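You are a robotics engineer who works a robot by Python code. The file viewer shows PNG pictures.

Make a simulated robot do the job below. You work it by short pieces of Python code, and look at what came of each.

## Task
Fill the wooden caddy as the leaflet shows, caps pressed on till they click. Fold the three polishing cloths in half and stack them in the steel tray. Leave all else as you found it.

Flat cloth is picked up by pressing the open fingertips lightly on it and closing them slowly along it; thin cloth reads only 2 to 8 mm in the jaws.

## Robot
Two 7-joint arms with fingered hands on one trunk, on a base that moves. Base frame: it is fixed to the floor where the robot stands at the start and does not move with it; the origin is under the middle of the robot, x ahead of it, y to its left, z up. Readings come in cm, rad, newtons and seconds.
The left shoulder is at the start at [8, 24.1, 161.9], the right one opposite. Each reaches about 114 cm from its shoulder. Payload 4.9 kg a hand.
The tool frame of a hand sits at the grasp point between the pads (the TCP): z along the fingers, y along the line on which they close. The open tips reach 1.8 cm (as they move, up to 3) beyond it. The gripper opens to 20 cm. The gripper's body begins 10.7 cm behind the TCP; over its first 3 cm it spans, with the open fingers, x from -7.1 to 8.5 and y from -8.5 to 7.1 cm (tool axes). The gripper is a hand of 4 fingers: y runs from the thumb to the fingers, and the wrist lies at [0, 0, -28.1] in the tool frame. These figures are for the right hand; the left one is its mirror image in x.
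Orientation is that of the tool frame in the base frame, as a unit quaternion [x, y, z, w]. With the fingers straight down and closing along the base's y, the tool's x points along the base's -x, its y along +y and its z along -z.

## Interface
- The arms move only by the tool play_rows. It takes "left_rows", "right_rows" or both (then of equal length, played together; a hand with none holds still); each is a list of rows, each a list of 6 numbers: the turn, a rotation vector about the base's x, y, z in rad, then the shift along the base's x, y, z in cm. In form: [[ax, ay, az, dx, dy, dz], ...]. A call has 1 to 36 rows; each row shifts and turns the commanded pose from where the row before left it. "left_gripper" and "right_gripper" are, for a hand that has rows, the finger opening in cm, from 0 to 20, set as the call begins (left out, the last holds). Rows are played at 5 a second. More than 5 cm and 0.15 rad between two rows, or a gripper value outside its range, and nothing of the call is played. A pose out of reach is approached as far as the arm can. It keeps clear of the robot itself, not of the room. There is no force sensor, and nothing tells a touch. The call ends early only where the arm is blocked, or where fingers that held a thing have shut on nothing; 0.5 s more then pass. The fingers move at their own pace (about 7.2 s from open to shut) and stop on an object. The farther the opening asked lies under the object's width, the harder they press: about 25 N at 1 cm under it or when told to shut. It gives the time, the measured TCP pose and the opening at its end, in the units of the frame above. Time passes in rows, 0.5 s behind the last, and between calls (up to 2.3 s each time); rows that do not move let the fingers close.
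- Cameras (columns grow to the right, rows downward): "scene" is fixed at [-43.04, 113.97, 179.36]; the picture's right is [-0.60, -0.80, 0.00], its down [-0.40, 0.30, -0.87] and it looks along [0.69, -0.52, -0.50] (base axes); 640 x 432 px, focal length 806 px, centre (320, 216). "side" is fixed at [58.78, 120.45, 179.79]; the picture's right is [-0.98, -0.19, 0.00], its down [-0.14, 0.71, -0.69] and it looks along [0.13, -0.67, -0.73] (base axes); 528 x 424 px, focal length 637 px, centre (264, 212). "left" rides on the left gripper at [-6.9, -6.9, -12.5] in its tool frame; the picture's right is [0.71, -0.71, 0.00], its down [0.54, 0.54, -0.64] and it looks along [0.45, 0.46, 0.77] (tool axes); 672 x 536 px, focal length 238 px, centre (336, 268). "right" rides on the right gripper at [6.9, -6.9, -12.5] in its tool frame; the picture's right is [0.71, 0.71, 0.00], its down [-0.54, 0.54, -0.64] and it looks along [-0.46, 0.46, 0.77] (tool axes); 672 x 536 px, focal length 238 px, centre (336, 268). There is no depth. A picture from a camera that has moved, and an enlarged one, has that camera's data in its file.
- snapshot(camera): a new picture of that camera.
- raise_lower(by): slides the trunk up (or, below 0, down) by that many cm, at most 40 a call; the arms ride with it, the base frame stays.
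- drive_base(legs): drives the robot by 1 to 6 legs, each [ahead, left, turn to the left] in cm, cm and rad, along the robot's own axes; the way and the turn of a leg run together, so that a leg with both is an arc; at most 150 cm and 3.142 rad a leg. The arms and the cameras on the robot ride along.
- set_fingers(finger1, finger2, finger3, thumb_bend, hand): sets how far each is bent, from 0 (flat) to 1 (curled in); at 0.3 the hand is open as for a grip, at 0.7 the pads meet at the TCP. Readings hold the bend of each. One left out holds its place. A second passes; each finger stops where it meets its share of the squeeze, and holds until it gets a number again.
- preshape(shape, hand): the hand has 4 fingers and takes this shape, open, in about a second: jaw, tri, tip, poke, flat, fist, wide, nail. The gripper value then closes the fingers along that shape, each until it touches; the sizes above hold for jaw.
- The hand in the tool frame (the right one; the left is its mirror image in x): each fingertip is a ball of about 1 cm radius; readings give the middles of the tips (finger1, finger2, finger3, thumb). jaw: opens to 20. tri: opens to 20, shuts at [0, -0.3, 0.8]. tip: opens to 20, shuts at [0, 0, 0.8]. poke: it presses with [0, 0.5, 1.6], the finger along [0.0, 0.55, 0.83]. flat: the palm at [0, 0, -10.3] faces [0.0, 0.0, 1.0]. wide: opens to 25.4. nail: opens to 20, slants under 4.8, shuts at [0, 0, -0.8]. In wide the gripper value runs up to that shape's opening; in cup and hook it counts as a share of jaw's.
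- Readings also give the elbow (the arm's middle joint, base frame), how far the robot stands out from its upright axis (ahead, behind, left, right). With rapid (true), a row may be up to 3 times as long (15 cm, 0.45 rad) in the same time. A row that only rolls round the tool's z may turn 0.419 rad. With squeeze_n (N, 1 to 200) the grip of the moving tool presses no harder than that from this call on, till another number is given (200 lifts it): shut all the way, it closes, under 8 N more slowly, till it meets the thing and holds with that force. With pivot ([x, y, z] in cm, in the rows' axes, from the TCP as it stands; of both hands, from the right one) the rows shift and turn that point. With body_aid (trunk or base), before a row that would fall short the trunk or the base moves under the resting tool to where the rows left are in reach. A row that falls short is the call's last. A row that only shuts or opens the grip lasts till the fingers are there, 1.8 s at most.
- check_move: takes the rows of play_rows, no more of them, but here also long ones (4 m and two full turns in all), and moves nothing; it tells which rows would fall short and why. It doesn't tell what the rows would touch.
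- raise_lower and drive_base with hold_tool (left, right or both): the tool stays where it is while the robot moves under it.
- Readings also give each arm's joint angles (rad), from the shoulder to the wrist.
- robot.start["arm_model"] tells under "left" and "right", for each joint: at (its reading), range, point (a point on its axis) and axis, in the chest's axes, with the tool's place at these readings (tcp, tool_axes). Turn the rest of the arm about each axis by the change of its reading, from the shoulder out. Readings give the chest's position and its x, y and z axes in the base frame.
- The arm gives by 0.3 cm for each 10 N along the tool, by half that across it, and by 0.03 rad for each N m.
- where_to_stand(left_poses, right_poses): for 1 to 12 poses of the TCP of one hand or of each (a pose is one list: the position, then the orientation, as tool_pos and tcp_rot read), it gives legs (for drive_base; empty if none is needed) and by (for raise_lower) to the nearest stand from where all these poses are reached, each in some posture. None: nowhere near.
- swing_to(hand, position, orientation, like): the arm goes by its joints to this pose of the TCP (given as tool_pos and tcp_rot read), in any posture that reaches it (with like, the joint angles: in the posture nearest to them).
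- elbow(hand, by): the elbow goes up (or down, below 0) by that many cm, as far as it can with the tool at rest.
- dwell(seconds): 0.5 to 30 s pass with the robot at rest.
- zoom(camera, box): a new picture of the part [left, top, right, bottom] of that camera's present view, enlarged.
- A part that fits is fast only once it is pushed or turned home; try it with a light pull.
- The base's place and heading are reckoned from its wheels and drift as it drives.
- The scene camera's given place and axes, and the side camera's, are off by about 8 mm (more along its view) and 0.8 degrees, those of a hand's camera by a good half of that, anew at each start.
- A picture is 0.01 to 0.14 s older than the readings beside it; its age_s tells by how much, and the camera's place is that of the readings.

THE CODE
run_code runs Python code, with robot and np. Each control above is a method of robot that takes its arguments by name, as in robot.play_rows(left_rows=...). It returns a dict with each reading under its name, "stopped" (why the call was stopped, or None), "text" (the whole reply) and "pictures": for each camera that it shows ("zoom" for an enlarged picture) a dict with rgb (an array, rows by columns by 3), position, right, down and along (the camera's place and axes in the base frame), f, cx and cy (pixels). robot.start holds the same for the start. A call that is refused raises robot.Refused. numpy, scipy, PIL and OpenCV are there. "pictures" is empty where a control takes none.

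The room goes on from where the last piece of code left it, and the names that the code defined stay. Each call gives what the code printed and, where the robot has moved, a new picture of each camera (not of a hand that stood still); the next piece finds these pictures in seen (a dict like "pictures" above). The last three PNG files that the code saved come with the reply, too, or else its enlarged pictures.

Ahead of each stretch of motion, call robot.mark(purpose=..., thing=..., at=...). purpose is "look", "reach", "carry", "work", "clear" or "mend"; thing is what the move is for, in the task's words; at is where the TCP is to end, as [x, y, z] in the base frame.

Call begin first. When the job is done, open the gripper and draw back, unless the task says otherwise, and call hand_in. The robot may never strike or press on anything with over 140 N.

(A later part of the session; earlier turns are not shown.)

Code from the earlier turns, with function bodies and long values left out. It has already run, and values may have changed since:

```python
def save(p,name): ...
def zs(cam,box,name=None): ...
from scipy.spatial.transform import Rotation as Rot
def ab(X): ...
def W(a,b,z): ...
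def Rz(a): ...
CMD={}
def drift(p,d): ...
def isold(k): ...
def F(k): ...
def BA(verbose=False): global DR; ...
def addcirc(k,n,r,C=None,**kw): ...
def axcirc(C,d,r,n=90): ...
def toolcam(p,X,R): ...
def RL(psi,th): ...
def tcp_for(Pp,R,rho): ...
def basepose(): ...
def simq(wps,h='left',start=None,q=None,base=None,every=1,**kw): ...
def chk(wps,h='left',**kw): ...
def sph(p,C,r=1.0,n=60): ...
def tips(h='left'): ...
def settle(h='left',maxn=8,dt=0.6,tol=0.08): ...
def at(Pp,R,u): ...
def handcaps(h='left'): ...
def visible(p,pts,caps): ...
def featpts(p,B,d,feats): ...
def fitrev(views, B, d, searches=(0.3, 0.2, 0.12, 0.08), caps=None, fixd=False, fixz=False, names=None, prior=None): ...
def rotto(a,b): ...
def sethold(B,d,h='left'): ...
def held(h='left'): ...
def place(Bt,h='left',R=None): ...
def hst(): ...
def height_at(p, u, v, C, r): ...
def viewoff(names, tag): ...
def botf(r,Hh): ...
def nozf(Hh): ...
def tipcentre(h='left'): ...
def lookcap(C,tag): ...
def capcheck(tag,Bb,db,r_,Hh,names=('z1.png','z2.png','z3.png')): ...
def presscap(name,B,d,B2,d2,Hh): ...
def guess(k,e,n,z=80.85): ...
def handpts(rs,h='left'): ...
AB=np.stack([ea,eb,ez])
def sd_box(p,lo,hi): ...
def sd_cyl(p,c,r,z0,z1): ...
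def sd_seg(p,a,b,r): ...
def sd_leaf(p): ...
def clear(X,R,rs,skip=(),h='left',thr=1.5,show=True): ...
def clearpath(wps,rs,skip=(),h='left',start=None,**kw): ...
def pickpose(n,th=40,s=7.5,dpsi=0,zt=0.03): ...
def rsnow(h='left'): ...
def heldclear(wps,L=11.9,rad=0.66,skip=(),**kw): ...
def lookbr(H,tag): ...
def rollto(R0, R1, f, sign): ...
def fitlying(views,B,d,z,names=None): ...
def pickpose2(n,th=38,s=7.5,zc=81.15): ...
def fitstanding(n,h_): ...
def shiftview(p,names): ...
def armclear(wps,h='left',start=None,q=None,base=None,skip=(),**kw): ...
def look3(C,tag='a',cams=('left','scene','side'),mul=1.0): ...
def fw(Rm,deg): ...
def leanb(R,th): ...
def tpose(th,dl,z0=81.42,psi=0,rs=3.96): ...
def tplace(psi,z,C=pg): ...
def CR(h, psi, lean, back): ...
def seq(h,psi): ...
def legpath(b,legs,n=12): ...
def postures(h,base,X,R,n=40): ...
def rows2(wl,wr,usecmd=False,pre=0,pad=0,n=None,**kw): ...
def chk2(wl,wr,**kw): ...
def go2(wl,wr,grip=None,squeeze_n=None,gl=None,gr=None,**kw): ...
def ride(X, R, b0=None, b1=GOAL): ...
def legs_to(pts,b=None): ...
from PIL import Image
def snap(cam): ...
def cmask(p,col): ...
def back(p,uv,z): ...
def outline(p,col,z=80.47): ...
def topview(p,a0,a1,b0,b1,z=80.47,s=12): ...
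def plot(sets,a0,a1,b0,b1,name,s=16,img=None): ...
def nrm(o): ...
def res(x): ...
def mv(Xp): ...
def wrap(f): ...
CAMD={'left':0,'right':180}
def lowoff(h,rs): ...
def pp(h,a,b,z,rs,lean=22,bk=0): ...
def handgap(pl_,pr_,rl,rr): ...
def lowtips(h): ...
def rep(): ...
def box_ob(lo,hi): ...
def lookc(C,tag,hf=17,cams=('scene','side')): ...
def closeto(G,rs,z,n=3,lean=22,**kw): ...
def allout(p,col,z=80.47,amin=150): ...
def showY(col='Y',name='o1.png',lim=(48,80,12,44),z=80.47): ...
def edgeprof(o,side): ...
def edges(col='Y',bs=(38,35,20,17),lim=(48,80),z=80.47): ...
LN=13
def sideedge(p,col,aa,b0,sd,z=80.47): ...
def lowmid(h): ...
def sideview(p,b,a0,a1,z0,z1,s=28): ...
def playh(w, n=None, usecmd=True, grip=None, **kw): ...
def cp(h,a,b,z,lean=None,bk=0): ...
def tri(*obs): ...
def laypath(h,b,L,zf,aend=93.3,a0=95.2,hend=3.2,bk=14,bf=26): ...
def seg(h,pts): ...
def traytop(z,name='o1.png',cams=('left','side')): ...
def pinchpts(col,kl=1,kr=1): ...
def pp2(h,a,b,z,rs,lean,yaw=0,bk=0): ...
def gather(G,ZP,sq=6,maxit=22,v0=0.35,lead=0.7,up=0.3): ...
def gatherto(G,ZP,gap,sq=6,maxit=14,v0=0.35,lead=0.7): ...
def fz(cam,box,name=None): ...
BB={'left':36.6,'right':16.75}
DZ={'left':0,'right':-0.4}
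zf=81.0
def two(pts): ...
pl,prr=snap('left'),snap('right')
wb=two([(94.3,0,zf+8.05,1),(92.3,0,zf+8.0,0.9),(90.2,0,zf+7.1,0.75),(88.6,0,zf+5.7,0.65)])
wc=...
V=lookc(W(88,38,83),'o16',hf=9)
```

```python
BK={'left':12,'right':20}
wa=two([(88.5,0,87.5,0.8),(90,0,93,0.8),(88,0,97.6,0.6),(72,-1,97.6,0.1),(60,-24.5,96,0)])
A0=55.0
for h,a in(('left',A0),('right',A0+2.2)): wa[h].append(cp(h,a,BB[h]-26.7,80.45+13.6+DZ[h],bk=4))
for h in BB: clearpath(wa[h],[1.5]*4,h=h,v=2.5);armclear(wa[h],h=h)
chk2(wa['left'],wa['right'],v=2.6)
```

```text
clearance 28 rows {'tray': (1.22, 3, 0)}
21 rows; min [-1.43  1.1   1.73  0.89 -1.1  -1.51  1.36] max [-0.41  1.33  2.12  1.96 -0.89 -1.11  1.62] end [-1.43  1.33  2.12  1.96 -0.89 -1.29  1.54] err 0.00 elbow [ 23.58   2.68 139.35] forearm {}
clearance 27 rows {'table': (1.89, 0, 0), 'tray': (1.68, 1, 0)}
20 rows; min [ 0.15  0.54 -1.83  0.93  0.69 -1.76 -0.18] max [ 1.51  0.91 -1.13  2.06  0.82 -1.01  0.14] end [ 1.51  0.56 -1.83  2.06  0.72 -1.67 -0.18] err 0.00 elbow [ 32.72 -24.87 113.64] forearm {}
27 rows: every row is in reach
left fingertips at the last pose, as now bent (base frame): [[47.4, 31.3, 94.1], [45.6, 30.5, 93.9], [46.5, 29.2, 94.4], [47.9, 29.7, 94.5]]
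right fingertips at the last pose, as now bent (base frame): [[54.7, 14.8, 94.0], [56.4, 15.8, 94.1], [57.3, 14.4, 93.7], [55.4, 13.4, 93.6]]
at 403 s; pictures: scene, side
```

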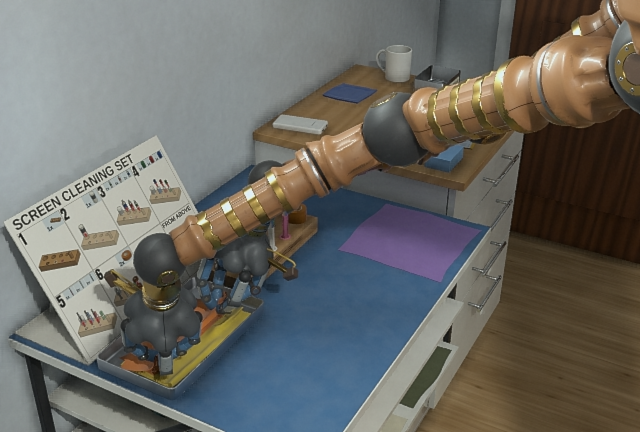

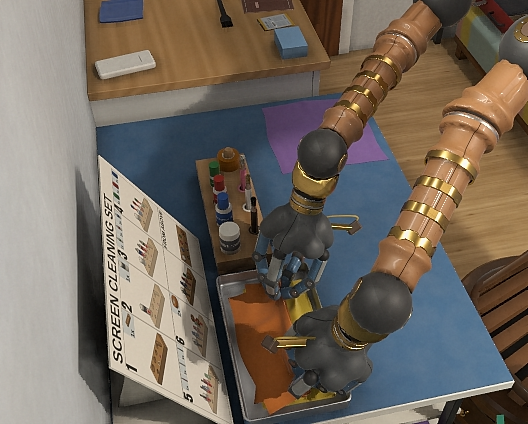

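```python
print(wa)
rep()
```

```text
{'left': [(array([66.72, 68.11, 88.18]), array([[-0.39, -0.89,  0.24],
       [-0.92,  0.36, -0.14],
       [ 0.04, -0.27, -0.96]])), (array([68.1 , 68.71, 93.68]), array([[-0.39, -0.89,  0.24],
       [-0.92,  0.36, -0.14],
       [ 0.04, -0.27, -0.96]])), (array([66.29, 67.92, 98.28]), array([[-0.39, -0.9 ,  0.2 ],
       [-0.92,  0.36, -0.16],
       [ 0.07, -0.25, -0.97]])), (array([52.08, 60.65, 98.29]), array([[-0.38, -0.92,  0.11],
       [-0.92,  0.35, -0.2 ],
       [ 0.14, -0.17, -0.97]])), (array([50.46, 34.32, 96.69]), array([[-0.37, -0.92,  0.09],
       [-0.91,  0.35, -0.21],
       [ 0.16, -0.16, -0.97]])), (array([46.71, 30.29, 94.74]), array([[-0.38, -0.91,  0.15],
       [-0.92,  0.35, -0.18],
       [ 0.11, -0.21, -0.97]]))], 'right': [(array([73.86, 51.39, 87.97]), array([[-0.94,  0.31,  0.16],
       [ 0.34,  0.89,  0.31],
       [-0.04,  0.35, -0.94]])), (array([75.24, 51.99, 93.47]), array([[-0.94,  0.31,  0.16],
       [ 0.34,  0.89,  0.31],
       [-0.04,  0.35, -0.94]])), (array([73.46, 51.21, 98.09]), array([[-0.94,  0.33,  0.1 ],
       [ 0.34,  0.89,  0.29],
       [ 0.01,  0.3 , -0.95]])), (array([59.33, 43.98, 98.11]), array([[-0.93,  0.37, -0.06],
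       [ 0.35,  0.91,  0.22],
       [ 0.13,  0.18, -0.97]])), (array([57.72, 17.66, 96.51]), array([[-0.92,  0.37, -0.09],
       [ 0.35,  0.91,  0.21],
       [ 0.16,  0.16, -0.97]])), (array([55.97, 14.5 , 94.56]), array([[-0.93,  0.36, -0.03],
       [ 0.35,  0.91,  0.23],
       [ 0.11,  0.21, -0.97]]))]}
left gap 1.63 rs [1.29 1.27 1.   1.18] low [[84.27, 36.58, 83.52], [86.14, 36.55, 84.07]] up [[84.45, 35.03, 84.03], [85.84, 34.92, 84.42]] err [-0.07  0.01  0.08]
right gap 1.41 rs [1.15 1.32 1.38 1.36] low [[84.68, 16.92, 83.13], [86.55, 16.98, 83.81]] up [[84.46, 18.4, 83.61], [86.39, 18.71, 84.17]] err [-0.    0.05  0.02]
at 403 s; pictures: none, as the robot has not moved
```

```python
robot.mark(purpose='mend',thing='orange polishing cloth (skewed fold), lift out to spread again',at=list(map(float,wa['left'][-1][0])))
r=playh(wa,v=2.5,blend=2.5);print(r['stopped']);rep()
V=lookc(W(65,8,86),'v',hf=34,cams=('scene','side'))
Image.fromarray(np.asarray(V[0]['rgb'],np.uint8)).save('o1.png');Image.fromarray(np.asarray(V[1]['rgb'],np.uint8)).save('o2.png')
```

```text
None
left gap 1.63 rs [1.29 1.27 1.   1.18] low [[54.01, 9.72, 94.05], [55.95, 9.71, 94.19]] up [[54.29, 8.17, 94.51], [55.74, 8.08, 94.59]] err [ 0.01 -0.14  0.05]
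right gap 1.41 rs [1.15 1.32 1.35 1.36] low [[56.22, -9.93, 93.53], [58.24, -9.77, 93.74]] up [[56.13, -8.46, 94.05], [58.13, -8.14, 94.13]] err [-0.02 -0.11 -0.06]
at 410 s; pictures: scene, right, left, side, o1.png, o2.png
```

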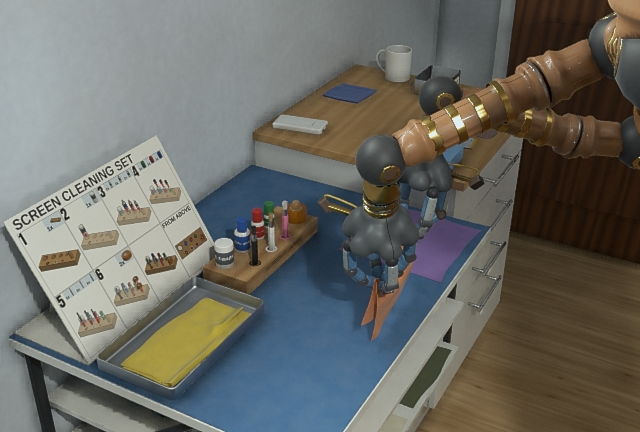

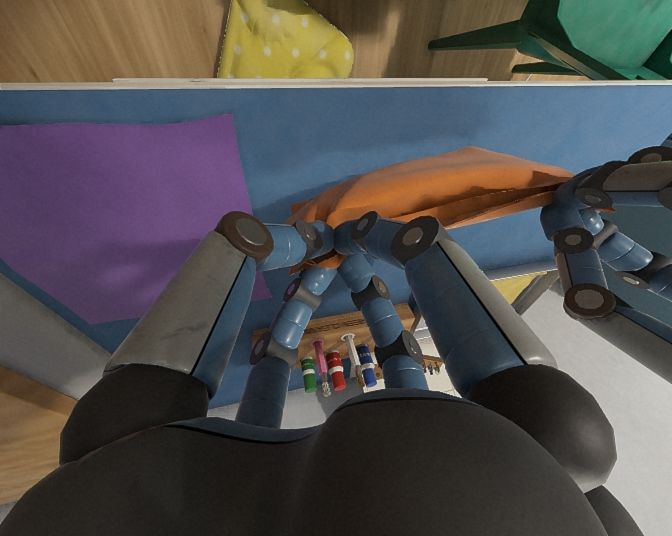

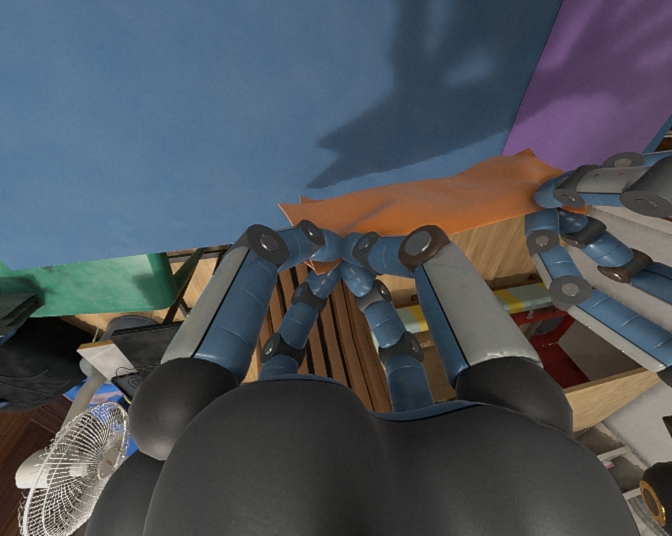

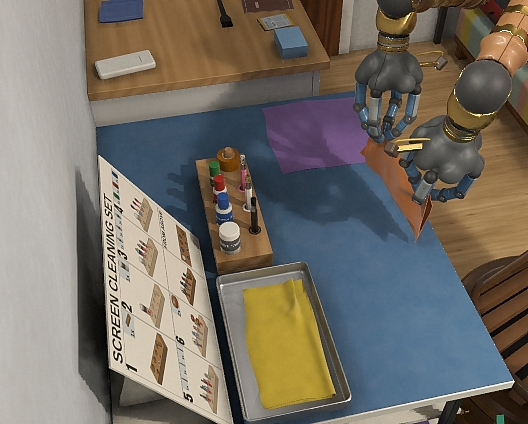

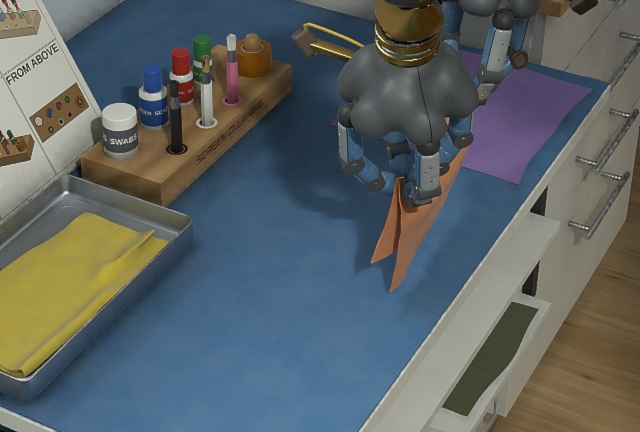

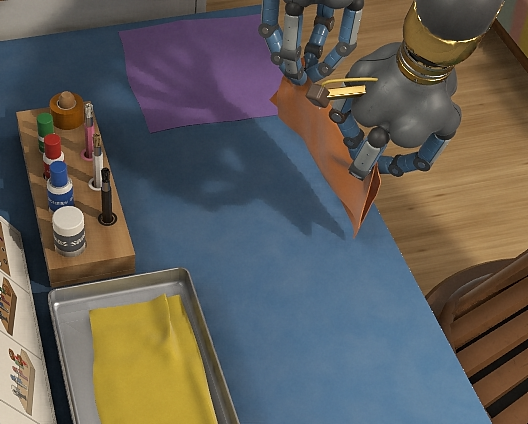

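```python
V=lookc(W(56,0,87),'v',hf=17,cams=('scene','side'))
pl,prr=snap('left'),snap('right')
Image.fromarray(np.asarray(V[0]['rgb'],np.uint8)).save('o1.png');Image.fromarray(np.asarray(V[1]['rgb'],np.uint8)).save('o2.png')
zl=fz('left',[250,110,620,330]);zr=fz('right',[260,100,630,320])
Image.fromarray(np.concatenate([np.asarray(zl['rgb'],np.uint8),np.asarray(zr['rgb'],np.uint8)],0)).save('o3.png');print(zl['rgb'].shape)
```

```text
(536, 672, 3)
at 410 s; pictures: o1.png, o2.png, o3.png
```

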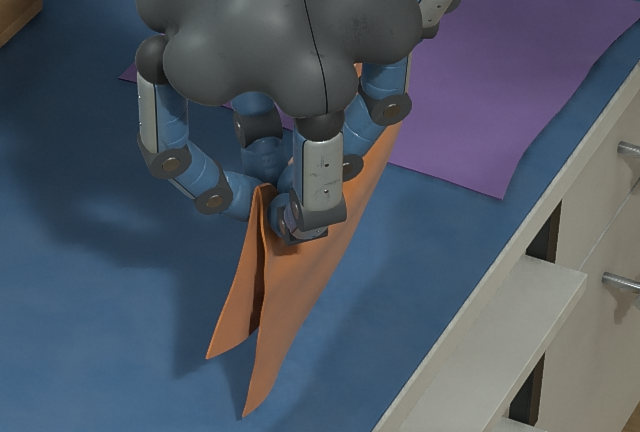

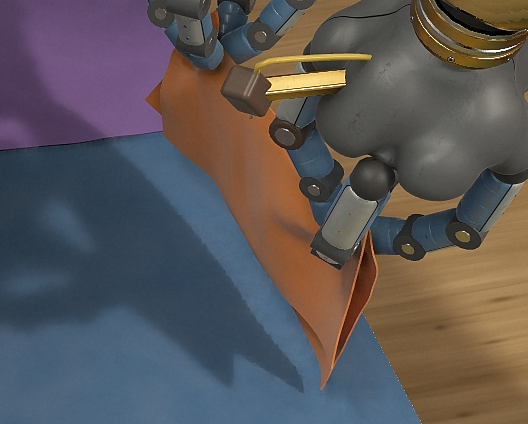

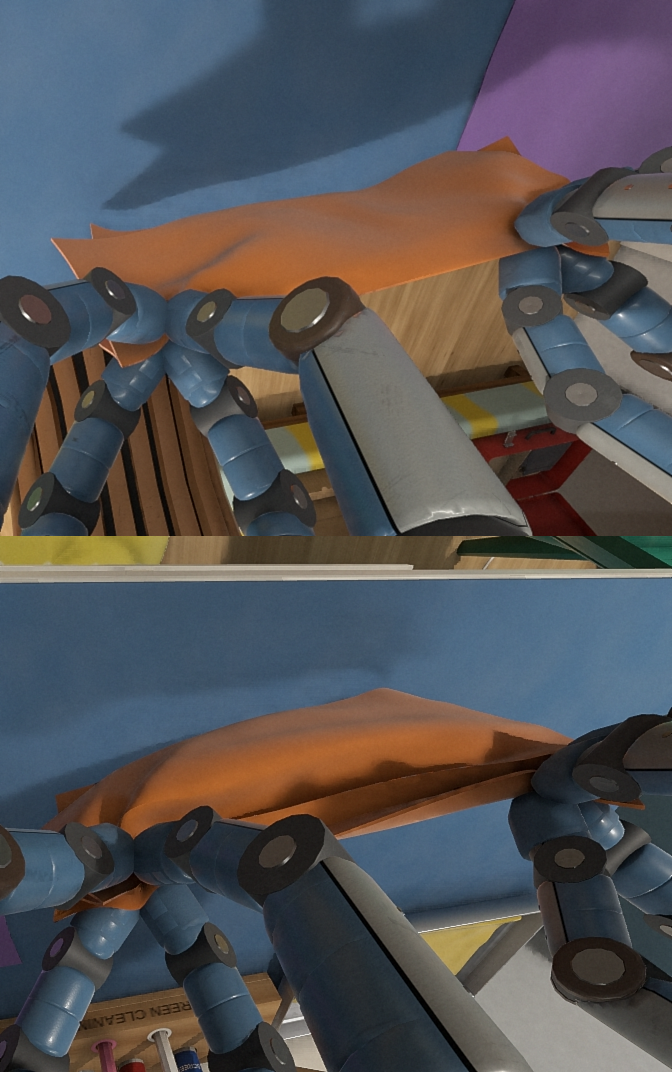

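```python
print('near left');tri((V[0],244,417),(V[1],323,390),(zl,91,224))
print('far left');tri((V[0],207,358),(V[1],332,358),(zl,51,239))
print('right far?');tri((V[1],146,100),(zl,510,137))
print('right near?');tri((V[1],146,100),(zr,58,793-536))
LM={h:lowmid(h) for h in('left','right')};print(LM,LN,CAMD)
for h in LM: print(h,ab(CMD[h][0]+CMD[h][1]@LM[h]), np.degrees(Rot.from_matrix(CMD[h][1]@CR(h,CAMD[h],LN,0).T).as_rotvec())@AB.T)
```

```text
near left
[55.37 10.63 81.4 ] res [0.03, 0.05, 0.07]
far left
[56.51 12.88 86.65] res [0.27, 0.39, 0.2]
right far?
[ 59.9  -12.52  86.74] res [0.03, 0.03]
right near?
[ 58.78 -12.15  85.78] res [1.33, 1.33]
{'left': array([-0.59,  0.57,  0.51]), 'right': array([-0.69, -0.59,  0.69])} 13 {'left': 0, 'right': 180}
left [54.97  9.85 94.07] [ 0. -4.  0.]
right [57.24 -9.74 93.69] [-0. -4. -0.]
at 410 s; pictures: none, as the robot has not moved
```

```python
Z0=80.45
w={'left':[cp('left',55.3,9.9,Z0+12.6,bk=4),cp('left',58.6,9.9,Z0+9.0,bk=2)],'right':[cp('right',57.3,-9.9,Z0+12.3,bk=4),cp('right',57.8,-9.9,Z0+9.2,bk=2)]}
for h in w: clearpath(w[h],[1.3]*4,h=h,v=1.5)
chk2(w['left'],w['right'],v=1.5)
robot.mark(purpose='mend',thing='orange polishing cloth: spread it on the table again',at=list(map(float,w['left'][-1][0])))
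r=playh(w,v=1.3,blend=1.0);print(r['stopped']);rep()
def look4(C,hf=17,bl=[250,110,620,330],br=[260,100,630,320]):
    global V,zl,zr
    V=lookc(C,'v',hf=hf,cams=('scene','side'))
    a=np.asarray(V[0]['rgb'],np.uint8);b=np.asarray(V[1]['rgb'],np.uint8)
    Image.fromarray(a).save('o1.png');Image.fromarray(b).save('o2.png')
look4(W(56,0,85))
```

```text
clearance 7 rows {}
clearance 5 rows {}
7 rows: every row is in reach
left fingertips at the last pose, as now bent (base frame): [[50.6, 33.0, 89.4], [48.8, 32.2, 89.4], [49.7, 30.9, 89.8], [51.1, 31.4, 89.8]]
right fingertips at the last pose, as now bent (base frame): [[55.3, 15.0, 90.1], [57.0, 16.0, 90.1], [57.9, 14.5, 89.9], [56.0, 13.6, 89.6]]
None
left gap 1.63 rs [1.29 1.27 1.   1.18] low [[57.53, 9.75, 89.48], [59.48, 9.73, 89.55]] up [[57.83, 8.21, 89.93], [59.28, 8.1, 89.97]] err [-0.1  -0.16  0.06]
right gap 1.41 rs [1.22 1.32 1.35 1.36] low [[56.72, -10.02, 89.52], [58.74, -9.87, 89.66]] up [[56.68, -8.35, 89.97], [58.65, -8.24, 90.05]] err [-0.08 -0.04 -0.06]
at 412 s; pictures: scene, right, left, side, o1.png, o2.png
```

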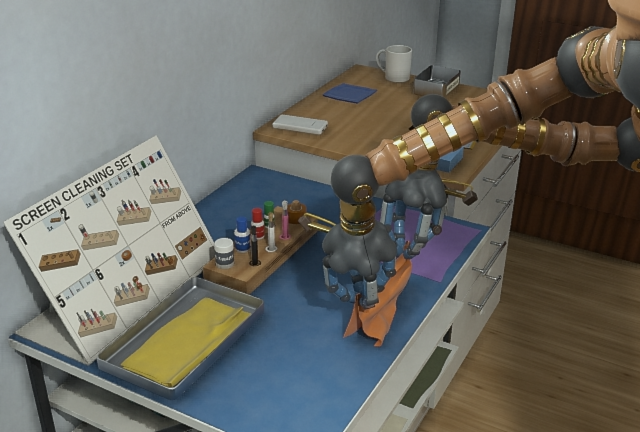

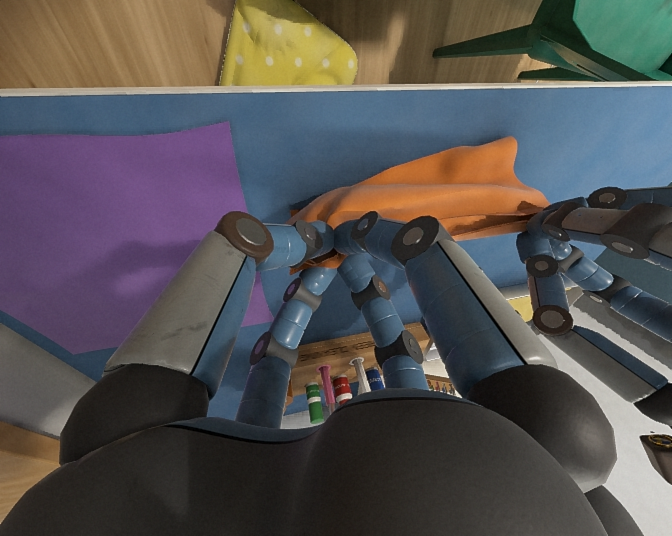

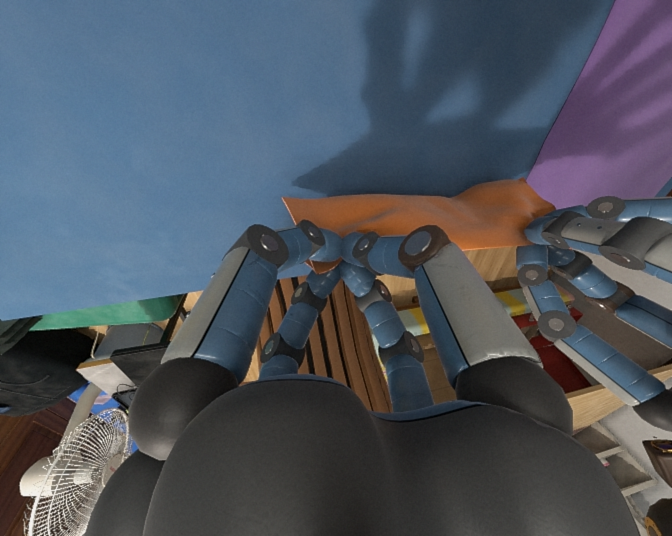

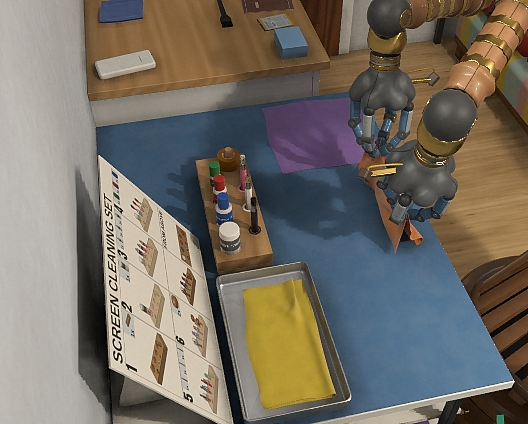

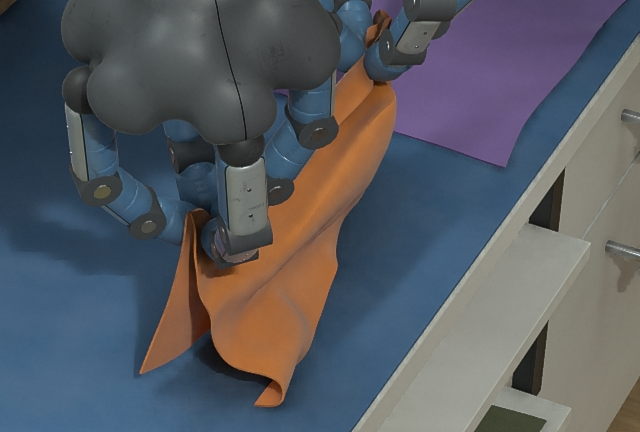

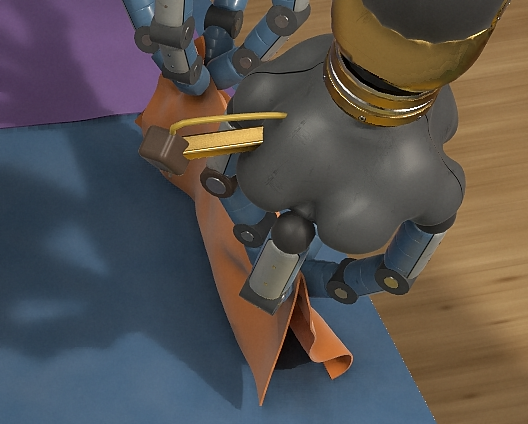

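```python
w={'left':[cp('left',66.0,9.9,Z0+9.0,bk=2)],'right':[cp('right',64.5,-9.9,Z0+8.8,bk=2)]}
for h in w: clearpath(w[h],[1.3]*4,h=h,v=1.5)
robot.mark(purpose='mend',thing='orange polishing cloth: spread it on the table again',at=list(map(float,w['left'][-1][0])))
r=playh(w,v=1.5,blend=1.0);print(r['stopped']);rep()
look4(W(61,0,84))
```

```text
clearance 7 rows {}
clearance 7 rows {}
None
left gap 1.63 rs [1.29 1.27 1.   1.18] low [[64.95, 9.75, 89.52], [66.9, 9.73, 89.59]] up [[65.24, 8.21, 89.97], [66.69, 8.1, 90.01]] err [-0.08 -0.16  0.1 ]
right gap 1.41 rs [1.22 1.32 1.35 1.36] low [[63.48, -10.1, 89.19], [65.5, -9.94, 89.33]] up [[63.44, -8.42, 89.64], [65.41, -8.31, 89.72]] err [-0.01 -0.11  0.01]
at 414 s; pictures: scene, right, left, side, o1.png, o2.png
```

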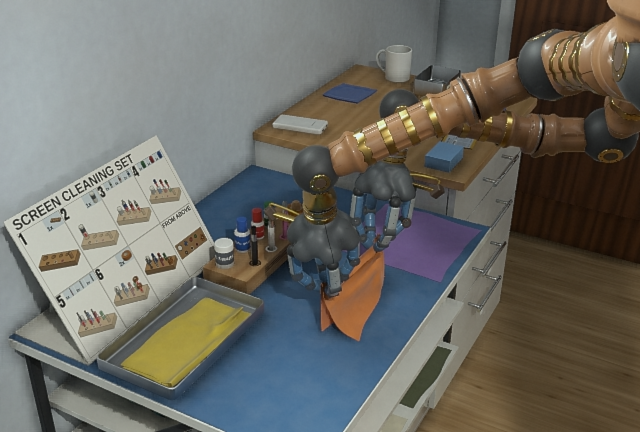

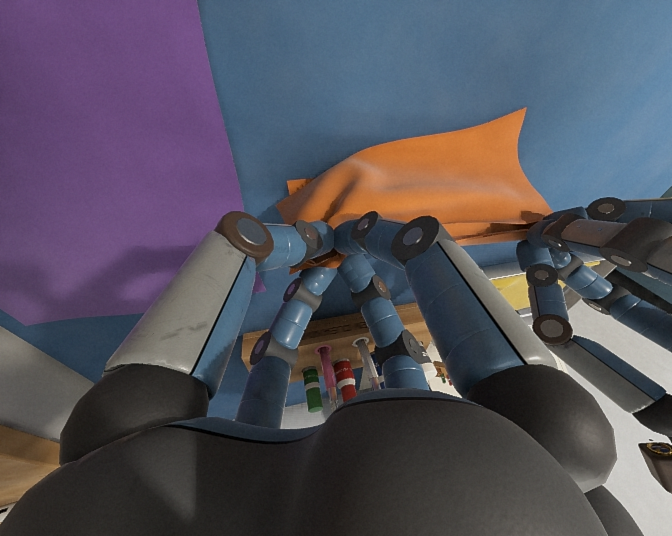

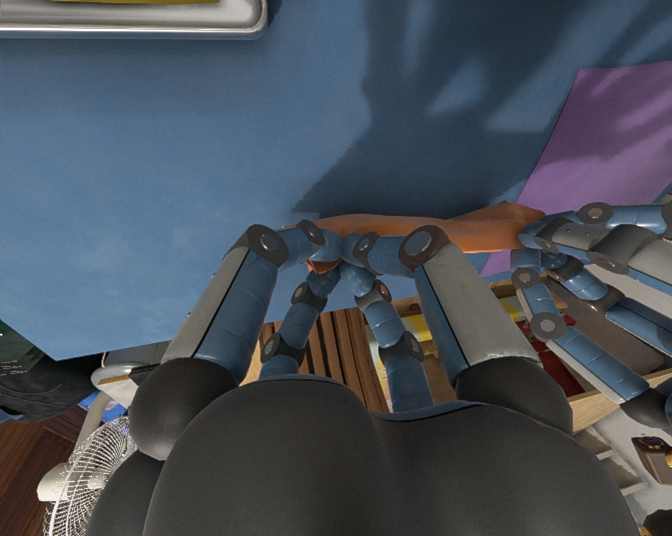

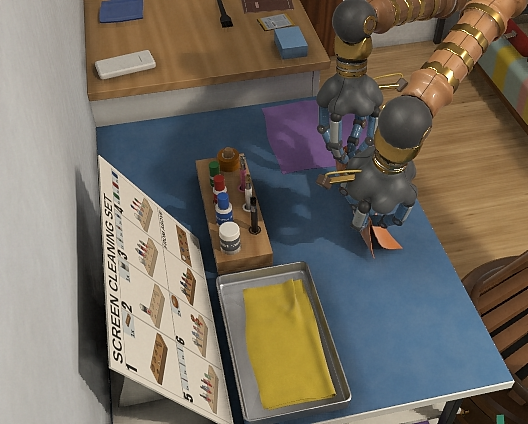

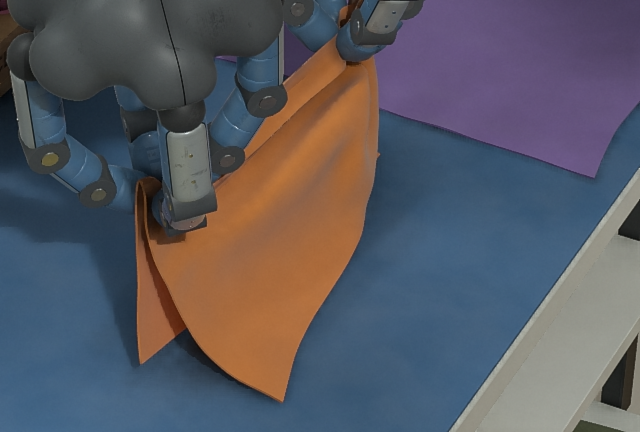

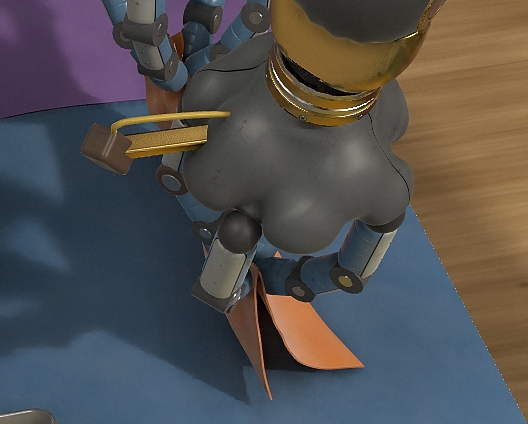

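```python
zl=fz('left',[400,150,600,310]);zr=fz('right',[250,130,410,258])
Image.fromarray(np.asarray(zl['rgb'],np.uint8)).save('o1.png');Image.fromarray(np.asarray(zr['rgb'],np.uint8)).save('o2.png')
print('near left');tri((V[0],283,402),(V[1],364,367))
print('far left');tri((V[0],140,365),(V[1],271,400))
prr=snap('right');print(ab(back(prr,np.array([[288.,180]]),80.45)[0]))
q=fz('scene',[340,230,420,290],'o3.png')
```

```text
near left
[57.89 10.7  80.38] res [0.02, 0.02]
far left
[64.89 12.92 81.63] res [0.03, 0.03]
[ 62.79 -11.56  80.45]
at 414 s; pictures: o1.png, o2.png, o3.png
```

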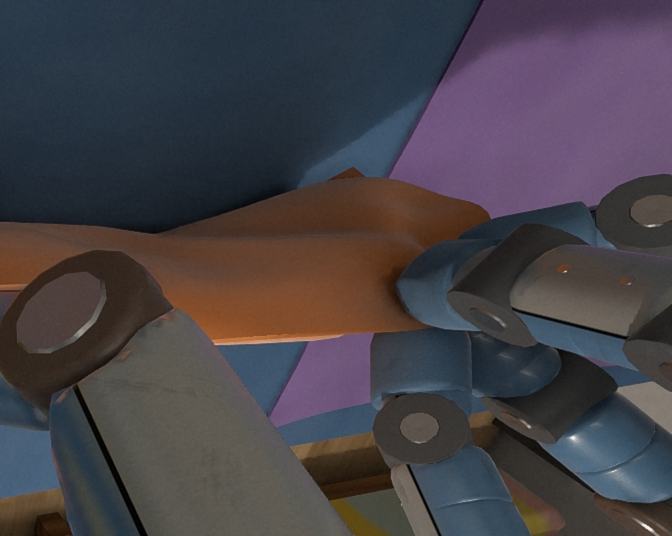

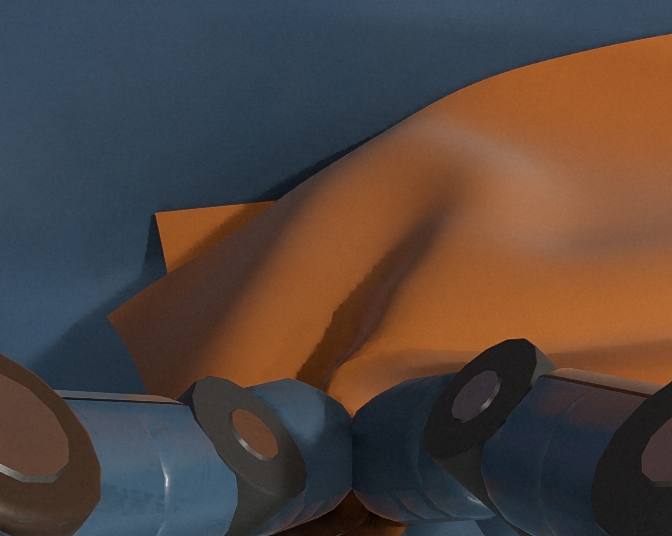

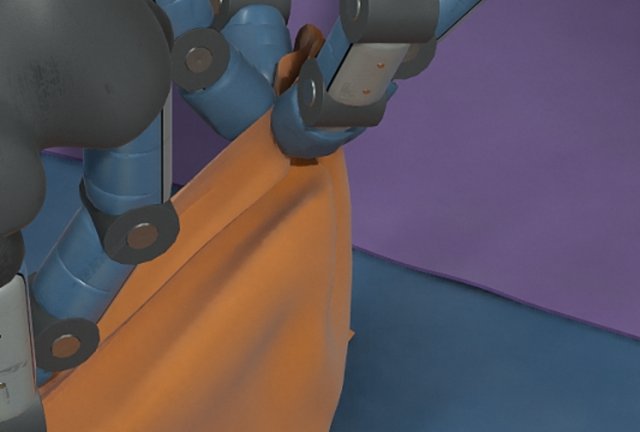

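```python
tri((zr,155,213),(q,354,336))
tri((zr,108,317),(zl,353,167))
tri((zr,155,213),(zl,353,167))
tri((zr,108,317),(q,354,336))
```

```text
[ 62.87 -11.68  80.36] res [0.02, 0.02]
[ 64.75 -13.03  81.28] res [0.02, 0.02]
[ 63.78 -12.42  80.82] res [1.24, 1.24]
[ 64.38 -13.1   79.73] res [1.02, 1.02]
at 414 s; pictures: none, as the robot has not moved
```

```python
PL=[(62,12.6),(56,14.1),(51.3,13.7)];PR=[(61,12.2),(56,13.7),(53,13.4)]
w={'left':[cp('left',a,9.9,Z0+h_,bk=2) for a,h_ in PL],'right':[cp('right',a,-9.9,Z0+h_,bk=2) for a,h_ in PR]}
PL2=[(53.6,12.4),(56.2,11.1),(59.3,9.0)];PR2=[(54.3,12.4),(55.7,11.3),(57.5,9.9)]
w2={'left':[cp('left',a,9.9,Z0+h_,bk=2) for a,h_ in PL2],'right':[cp('right',a,-9.9,Z0+h_,bk=2) for a,h_ in PR2]}
ww={h:w[h]+w2[h] for h in w}
for h in w: clearpath(ww[h],[1.3]*4,h=h,v=1.5);armclear(ww[h],h=h,v=1.5)
chk2(ww['left'],ww['right'],v=1.5)
robot.mark(purpose='mend',thing='orange polishing cloth: spread it on the table again',at=list(map(float,w2['left'][-1][0])))
r=playh(w,v=1.8,blend=2.0);print(r['stopped'])
r=playh(w2,v=1.4,blend=1.0);print(r['stopped']);rep()
look4(W(56,0,84))
```

```text
clearance 19 rows {}
19 rows; min [-1.47  1.25  2.04  1.59 -1.   -1.32  1.53] max [-1.2   1.34  2.15  2.01 -0.89 -1.25  1.67] end [-1.32  1.26  2.11  1.76 -0.92 -1.26  1.6 ] err 0.00 elbow [ 26.76   6.84 136.46] forearm {}
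clearance 15 rows {}
15 rows; min [ 1.26  0.53 -1.94  1.8   0.7  -1.73 -0.27] max [ 1.63  0.56 -1.6   2.13  0.73 -1.61 -0.17] end [ 1.51  0.53 -1.83  1.97  0.7  -1.65 -0.23] err 0.00 elbow [ 32.15 -23.7  112.86] forearm {}
19 rows: every row is in reach
left fingertips at the last pose, as now bent (base frame): [[51.3, 33.3, 89.4], [49.5, 32.5, 89.3], [50.5, 31.2, 89.8], [51.9, 31.8, 89.8]]
right fingertips at the last pose, as now bent (base frame): [[55.0, 14.9, 90.7], [56.7, 15.9, 90.7], [57.6, 14.4, 90.5], [55.7, 13.4, 90.3]]
None
None
left gap 1.63 rs [1.29 1.27 1.   1.18] low [[58.2, 9.82, 89.5], [60.15, 9.8, 89.57]] up [[58.5, 8.27, 89.95], [59.95, 8.17, 89.99]] err [-0.12 -0.09  0.08]
right gap 1.41 rs [1.22 1.32 1.35 1.36] low [[56.41, -9.99, 90.24], [58.43, -9.83, 90.38]] up [[56.37, -8.31, 90.69], [58.33, -8.2, 90.77]] err [-0.09 -0.   -0.04]
at 419 s; pictures: scene, right, left, side, o1.png, o2.png
```

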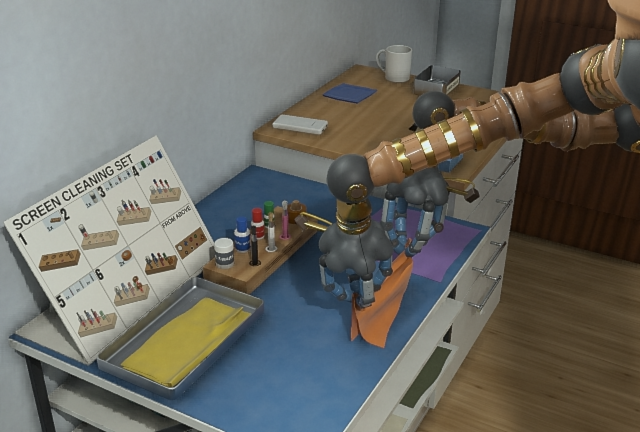

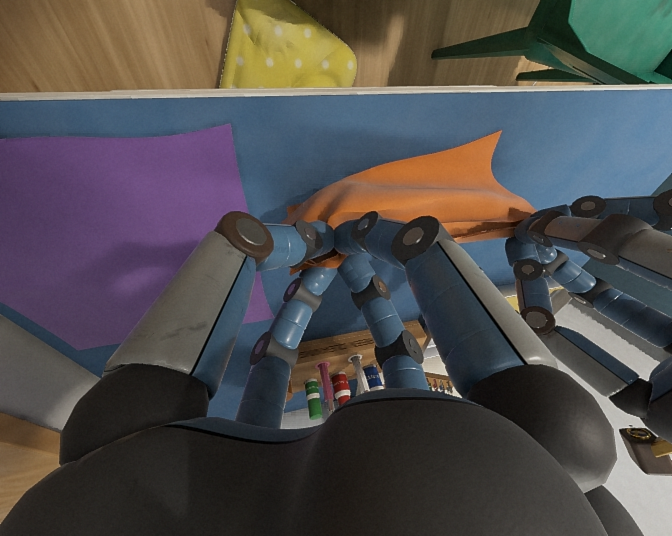

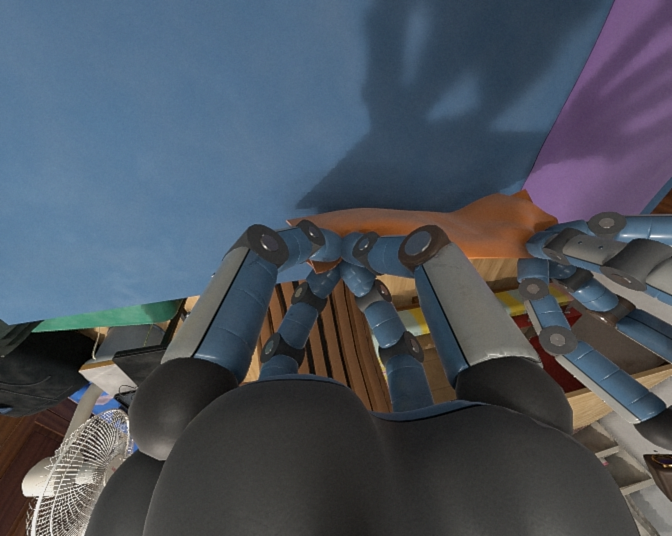

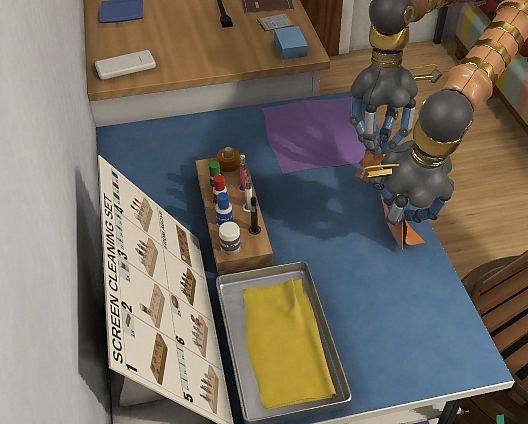

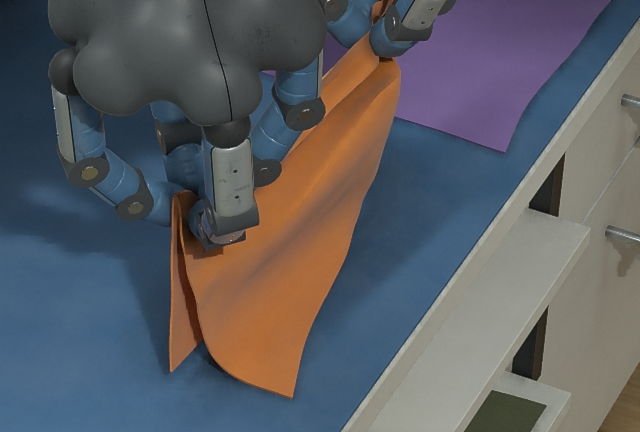

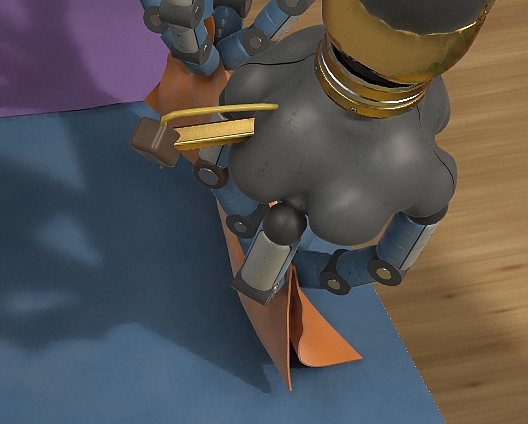

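```python
print('near left');tri((V[0],293,398),(V[1],362,358))
print('far left');tri((V[0],171,373),(V[1],291,391))
PL=[(57.9,7.9,4),(55.6,6.4,7),(53.6,4.5,10),(52.6,2.9,10)];PR=[(56.3,8.4,4),(54.6,6.6,7),(53.3,4.4,10),(52.6,2.7,10)]
w={'left':[cp('left',a,9.9,Z0+h_,bk=k) for a,h_,k in PL],'right':[cp('right',a,-9.9,Z0+h_,bk=k) for a,h_,k in PR]}
for h in w: clearpath(w[h],[1.3]*4,h=h,v=1.5);armclear(w[h],h=h,v=1.5)
chk2(w['left'],w['right'],v=1.5)
robot.mark(purpose='mend',thing='orange polishing cloth: spread it on the table again',at=list(map(float,w['left'][-1][0])))
r=playh(w,v=1.3,blend=1.0);print(r['stopped']);rep()
look4(W(56,0,83))
```

```text
near left
[52.84 10.16 80.37] res [0.0, 0.0]
far left
[58.61 12.52 81.41] res [0.03, 0.03]
clearance 9 rows {'table': (1.56, 0, 8)}
9 rows; min [-1.55  1.13  2.07  1.77 -0.87 -1.31  1.54] max [-1.37  1.2   2.25  1.87 -0.58 -1.16  1.64] end [-1.55  1.13  2.25  1.86 -0.58 -1.16  1.54] err 0.00 elbow [ 17.58   2.75 130.71] forearm {}
clearance 8 rows {'table': (1.55, 0, 7)}
8 rows; min [ 1.49  0.62 -2.25  1.98  0.59 -1.56 -0.15] max [ 1.72  0.68 -1.9   2.03  0.75 -1.27 -0.14] end [ 1.72  0.68 -2.25  2.    0.59 -1.27 -0.14] err 0.00 elbow [ 28.91 -30.73 115.56] forearm {}
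9 rows: every row is in reach
left fingertips at the last pose, as now bent (base frame): [[45.2, 30.6, 83.5], [43.5, 29.8, 83.1], [44.3, 28.5, 83.7], [45.7, 29.0, 83.8]]
right fingertips at the last pose, as now bent (base frame): [[50.6, 12.9, 83.4], [52.2, 13.9, 83.7], [53.2, 12.4, 83.4], [51.3, 11.5, 82.9]]
None
left gap 1.63 rs [1.29 1.27 1.   1.18] low [[51.62, 9.85, 83.3], [53.54, 9.83, 83.64]] up [[51.85, 8.3, 83.8], [53.28, 8.2, 84.03]] err [-0.02 -0.06  0.12]
right gap 1.41 rs [1.22 1.32 1.35 1.36] low [[51.51, -10.05, 82.96], [53.5, -9.9, 83.37]] up [[51.42, -8.38, 83.4], [53.36, -8.27, 83.74]] err [-0.09 -0.08  0.01]
at 422 s; pictures: scene, right, left, side, o1.png, o2.png
```

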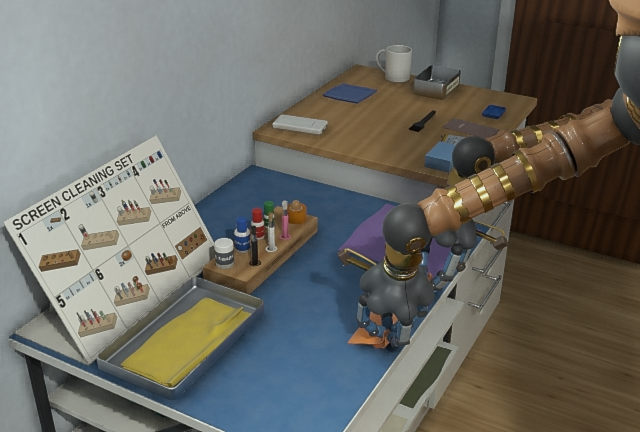

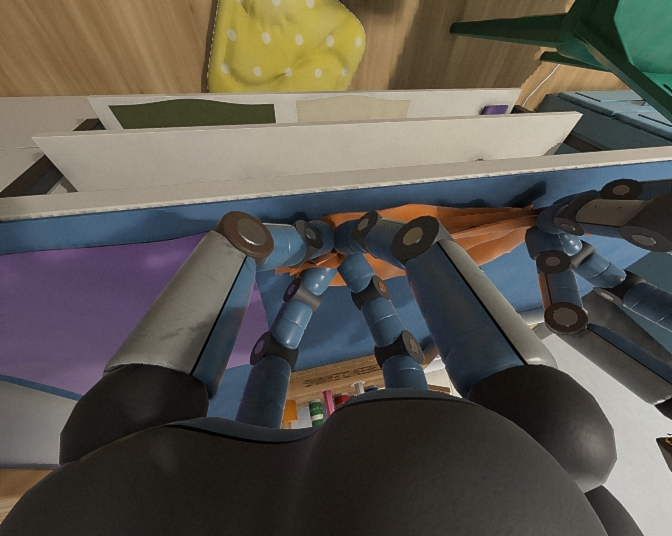

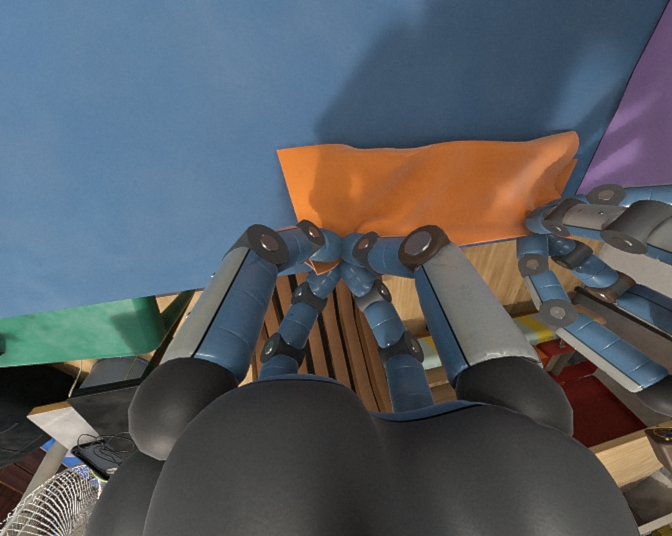

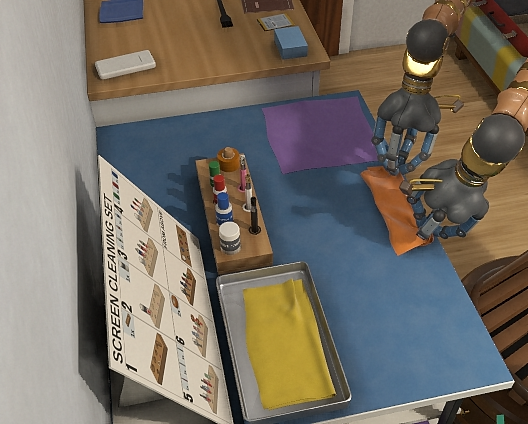

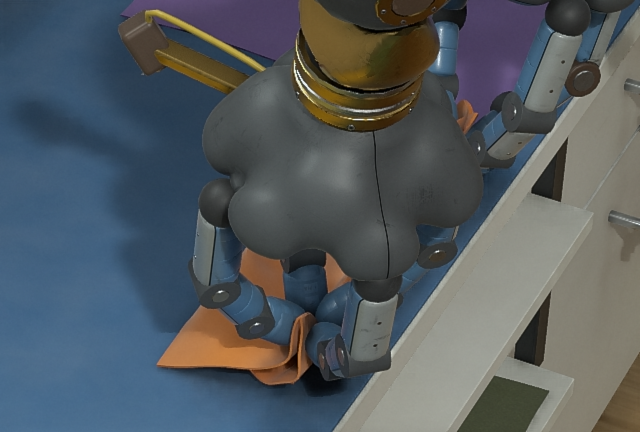

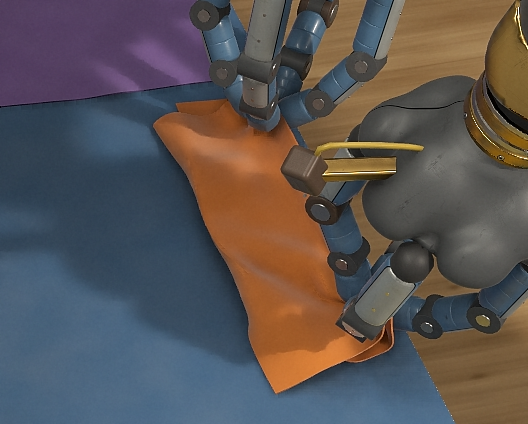

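```python
zl=fz('left',[480,105,620,217],'o1.png');zs_=fz('side',[340,150,428,220],'o2.png')
pl=snap('left')
Image.fromarray(plot([],48,66,-17,16,None,s=24,img=topview(pl,48,66,-17,16,z=80.6,s=24))).save('o3.png')
```

```text
at 422 s; pictures: o1.png, o2.png, o3.png
```

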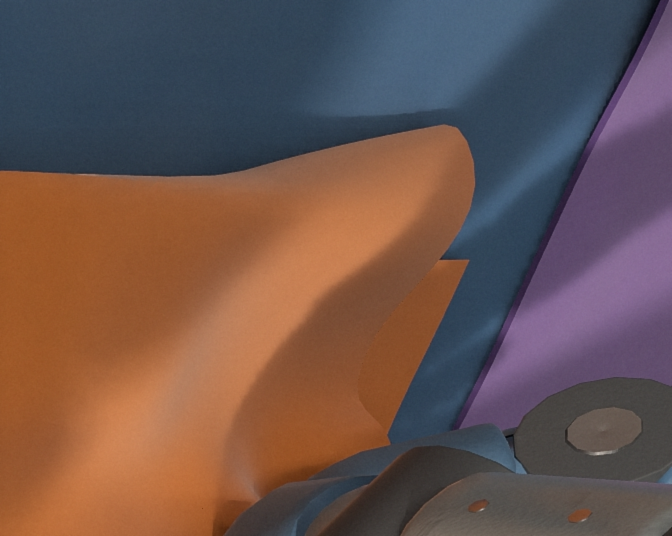

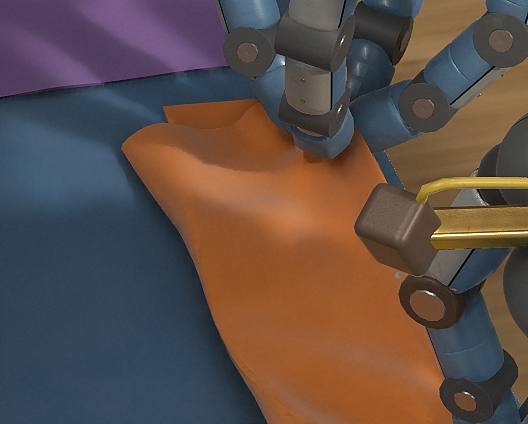

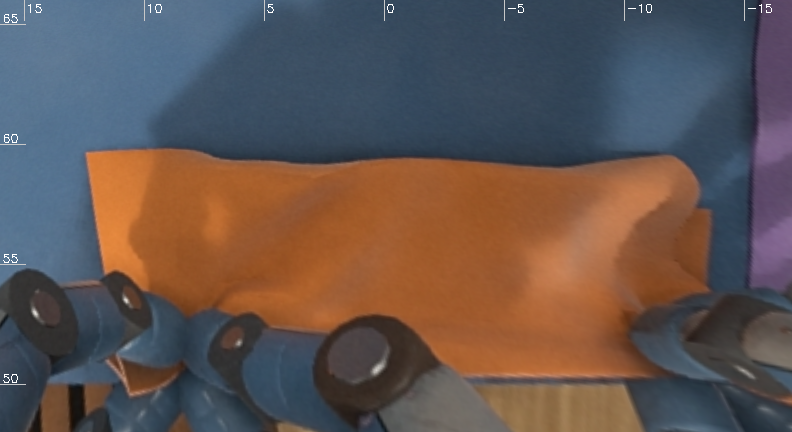

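```python
w={'left':[cp('left',50.8,9.9,Z0+3.8,bk=10)],'right':[cp('right',49.6,-9.9,Z0+4.3,bk=10)]}
for h in w: clearpath(w[h],[1.3]*4,h=h,v=1.5);armclear(w[h],h=h,v=1.5)
chk2(w['left'],w['right'],v=1.5)
robot.mark(purpose='mend',thing='orange polishing cloth: roll its far edge out',at=list(map(float,w['left'][-1][0])))
r=playh(w,v=1.2,blend=1.0);print(r['stopped']);rep()
pl=snap('left');zs_=fz('side',[340,150,470,255],'o2.png')
Image.fromarray(plot([],46,66,-17,16,None,s=24,img=topview(pl,46,66,-17,16,z=80.6,s=24))).save('o3.png')
```

```text
clearance 3 rows {'table': (1.76, 0, 0)}
3 rows; min [-1.59  1.14  2.26  1.88 -0.59 -1.17  1.52] max [-1.56  1.15  2.28  1.92 -0.57 -1.17  1.53] end [-1.59  1.15  2.28  1.92 -0.57 -1.17  1.52] err 0.00 elbow [ 16.43   1.62 131.48] forearm {}
clearance 5 rows {'table': (1.62, 0, 0)}
5 rows; min [ 1.59  0.8  -2.32  2.02  0.6  -1.19  0.01] max [ 1.64  0.83 -2.26  2.09  0.62 -1.18  0.05] end [ 1.64  0.83 -2.32  2.09  0.6  -1.19  0.05] err 0.00 elbow [ 32.7  -34.61 119.93] forearm {}
5 rows: every row is in reach
left fingertips at the last pose, as now bent (base frame): [[43.5, 29.9, 84.3], [41.7, 29.1, 84.0], [42.6, 27.7, 84.5], [44.0, 28.3, 84.7]]
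right fingertips at the last pose, as now bent (base frame): [[47.8, 11.8, 84.9], [49.5, 12.7, 85.2], [50.4, 11.2, 85.0], [48.6, 10.3, 84.5]]
None
left gap 1.63 rs [1.29 1.27 1.   1.18] low [[49.74, 9.81, 84.22], [51.66, 9.78, 84.56]] up [[49.96, 8.26, 84.72], [51.39, 8.16, 84.96]] err [-0.1  -0.1   0.14]
right gap 1.41 rs [1.22 1.32 1.35 1.36] low [[48.53, -10.07, 84.5], [50.51, -9.91, 84.91]] up [[48.44, -8.39, 84.94], [50.38, -8.28, 85.28]] err [-0.08 -0.09 -0.05]
at 423 s; pictures: scene, right, left, side, o2.png, o3.png
```

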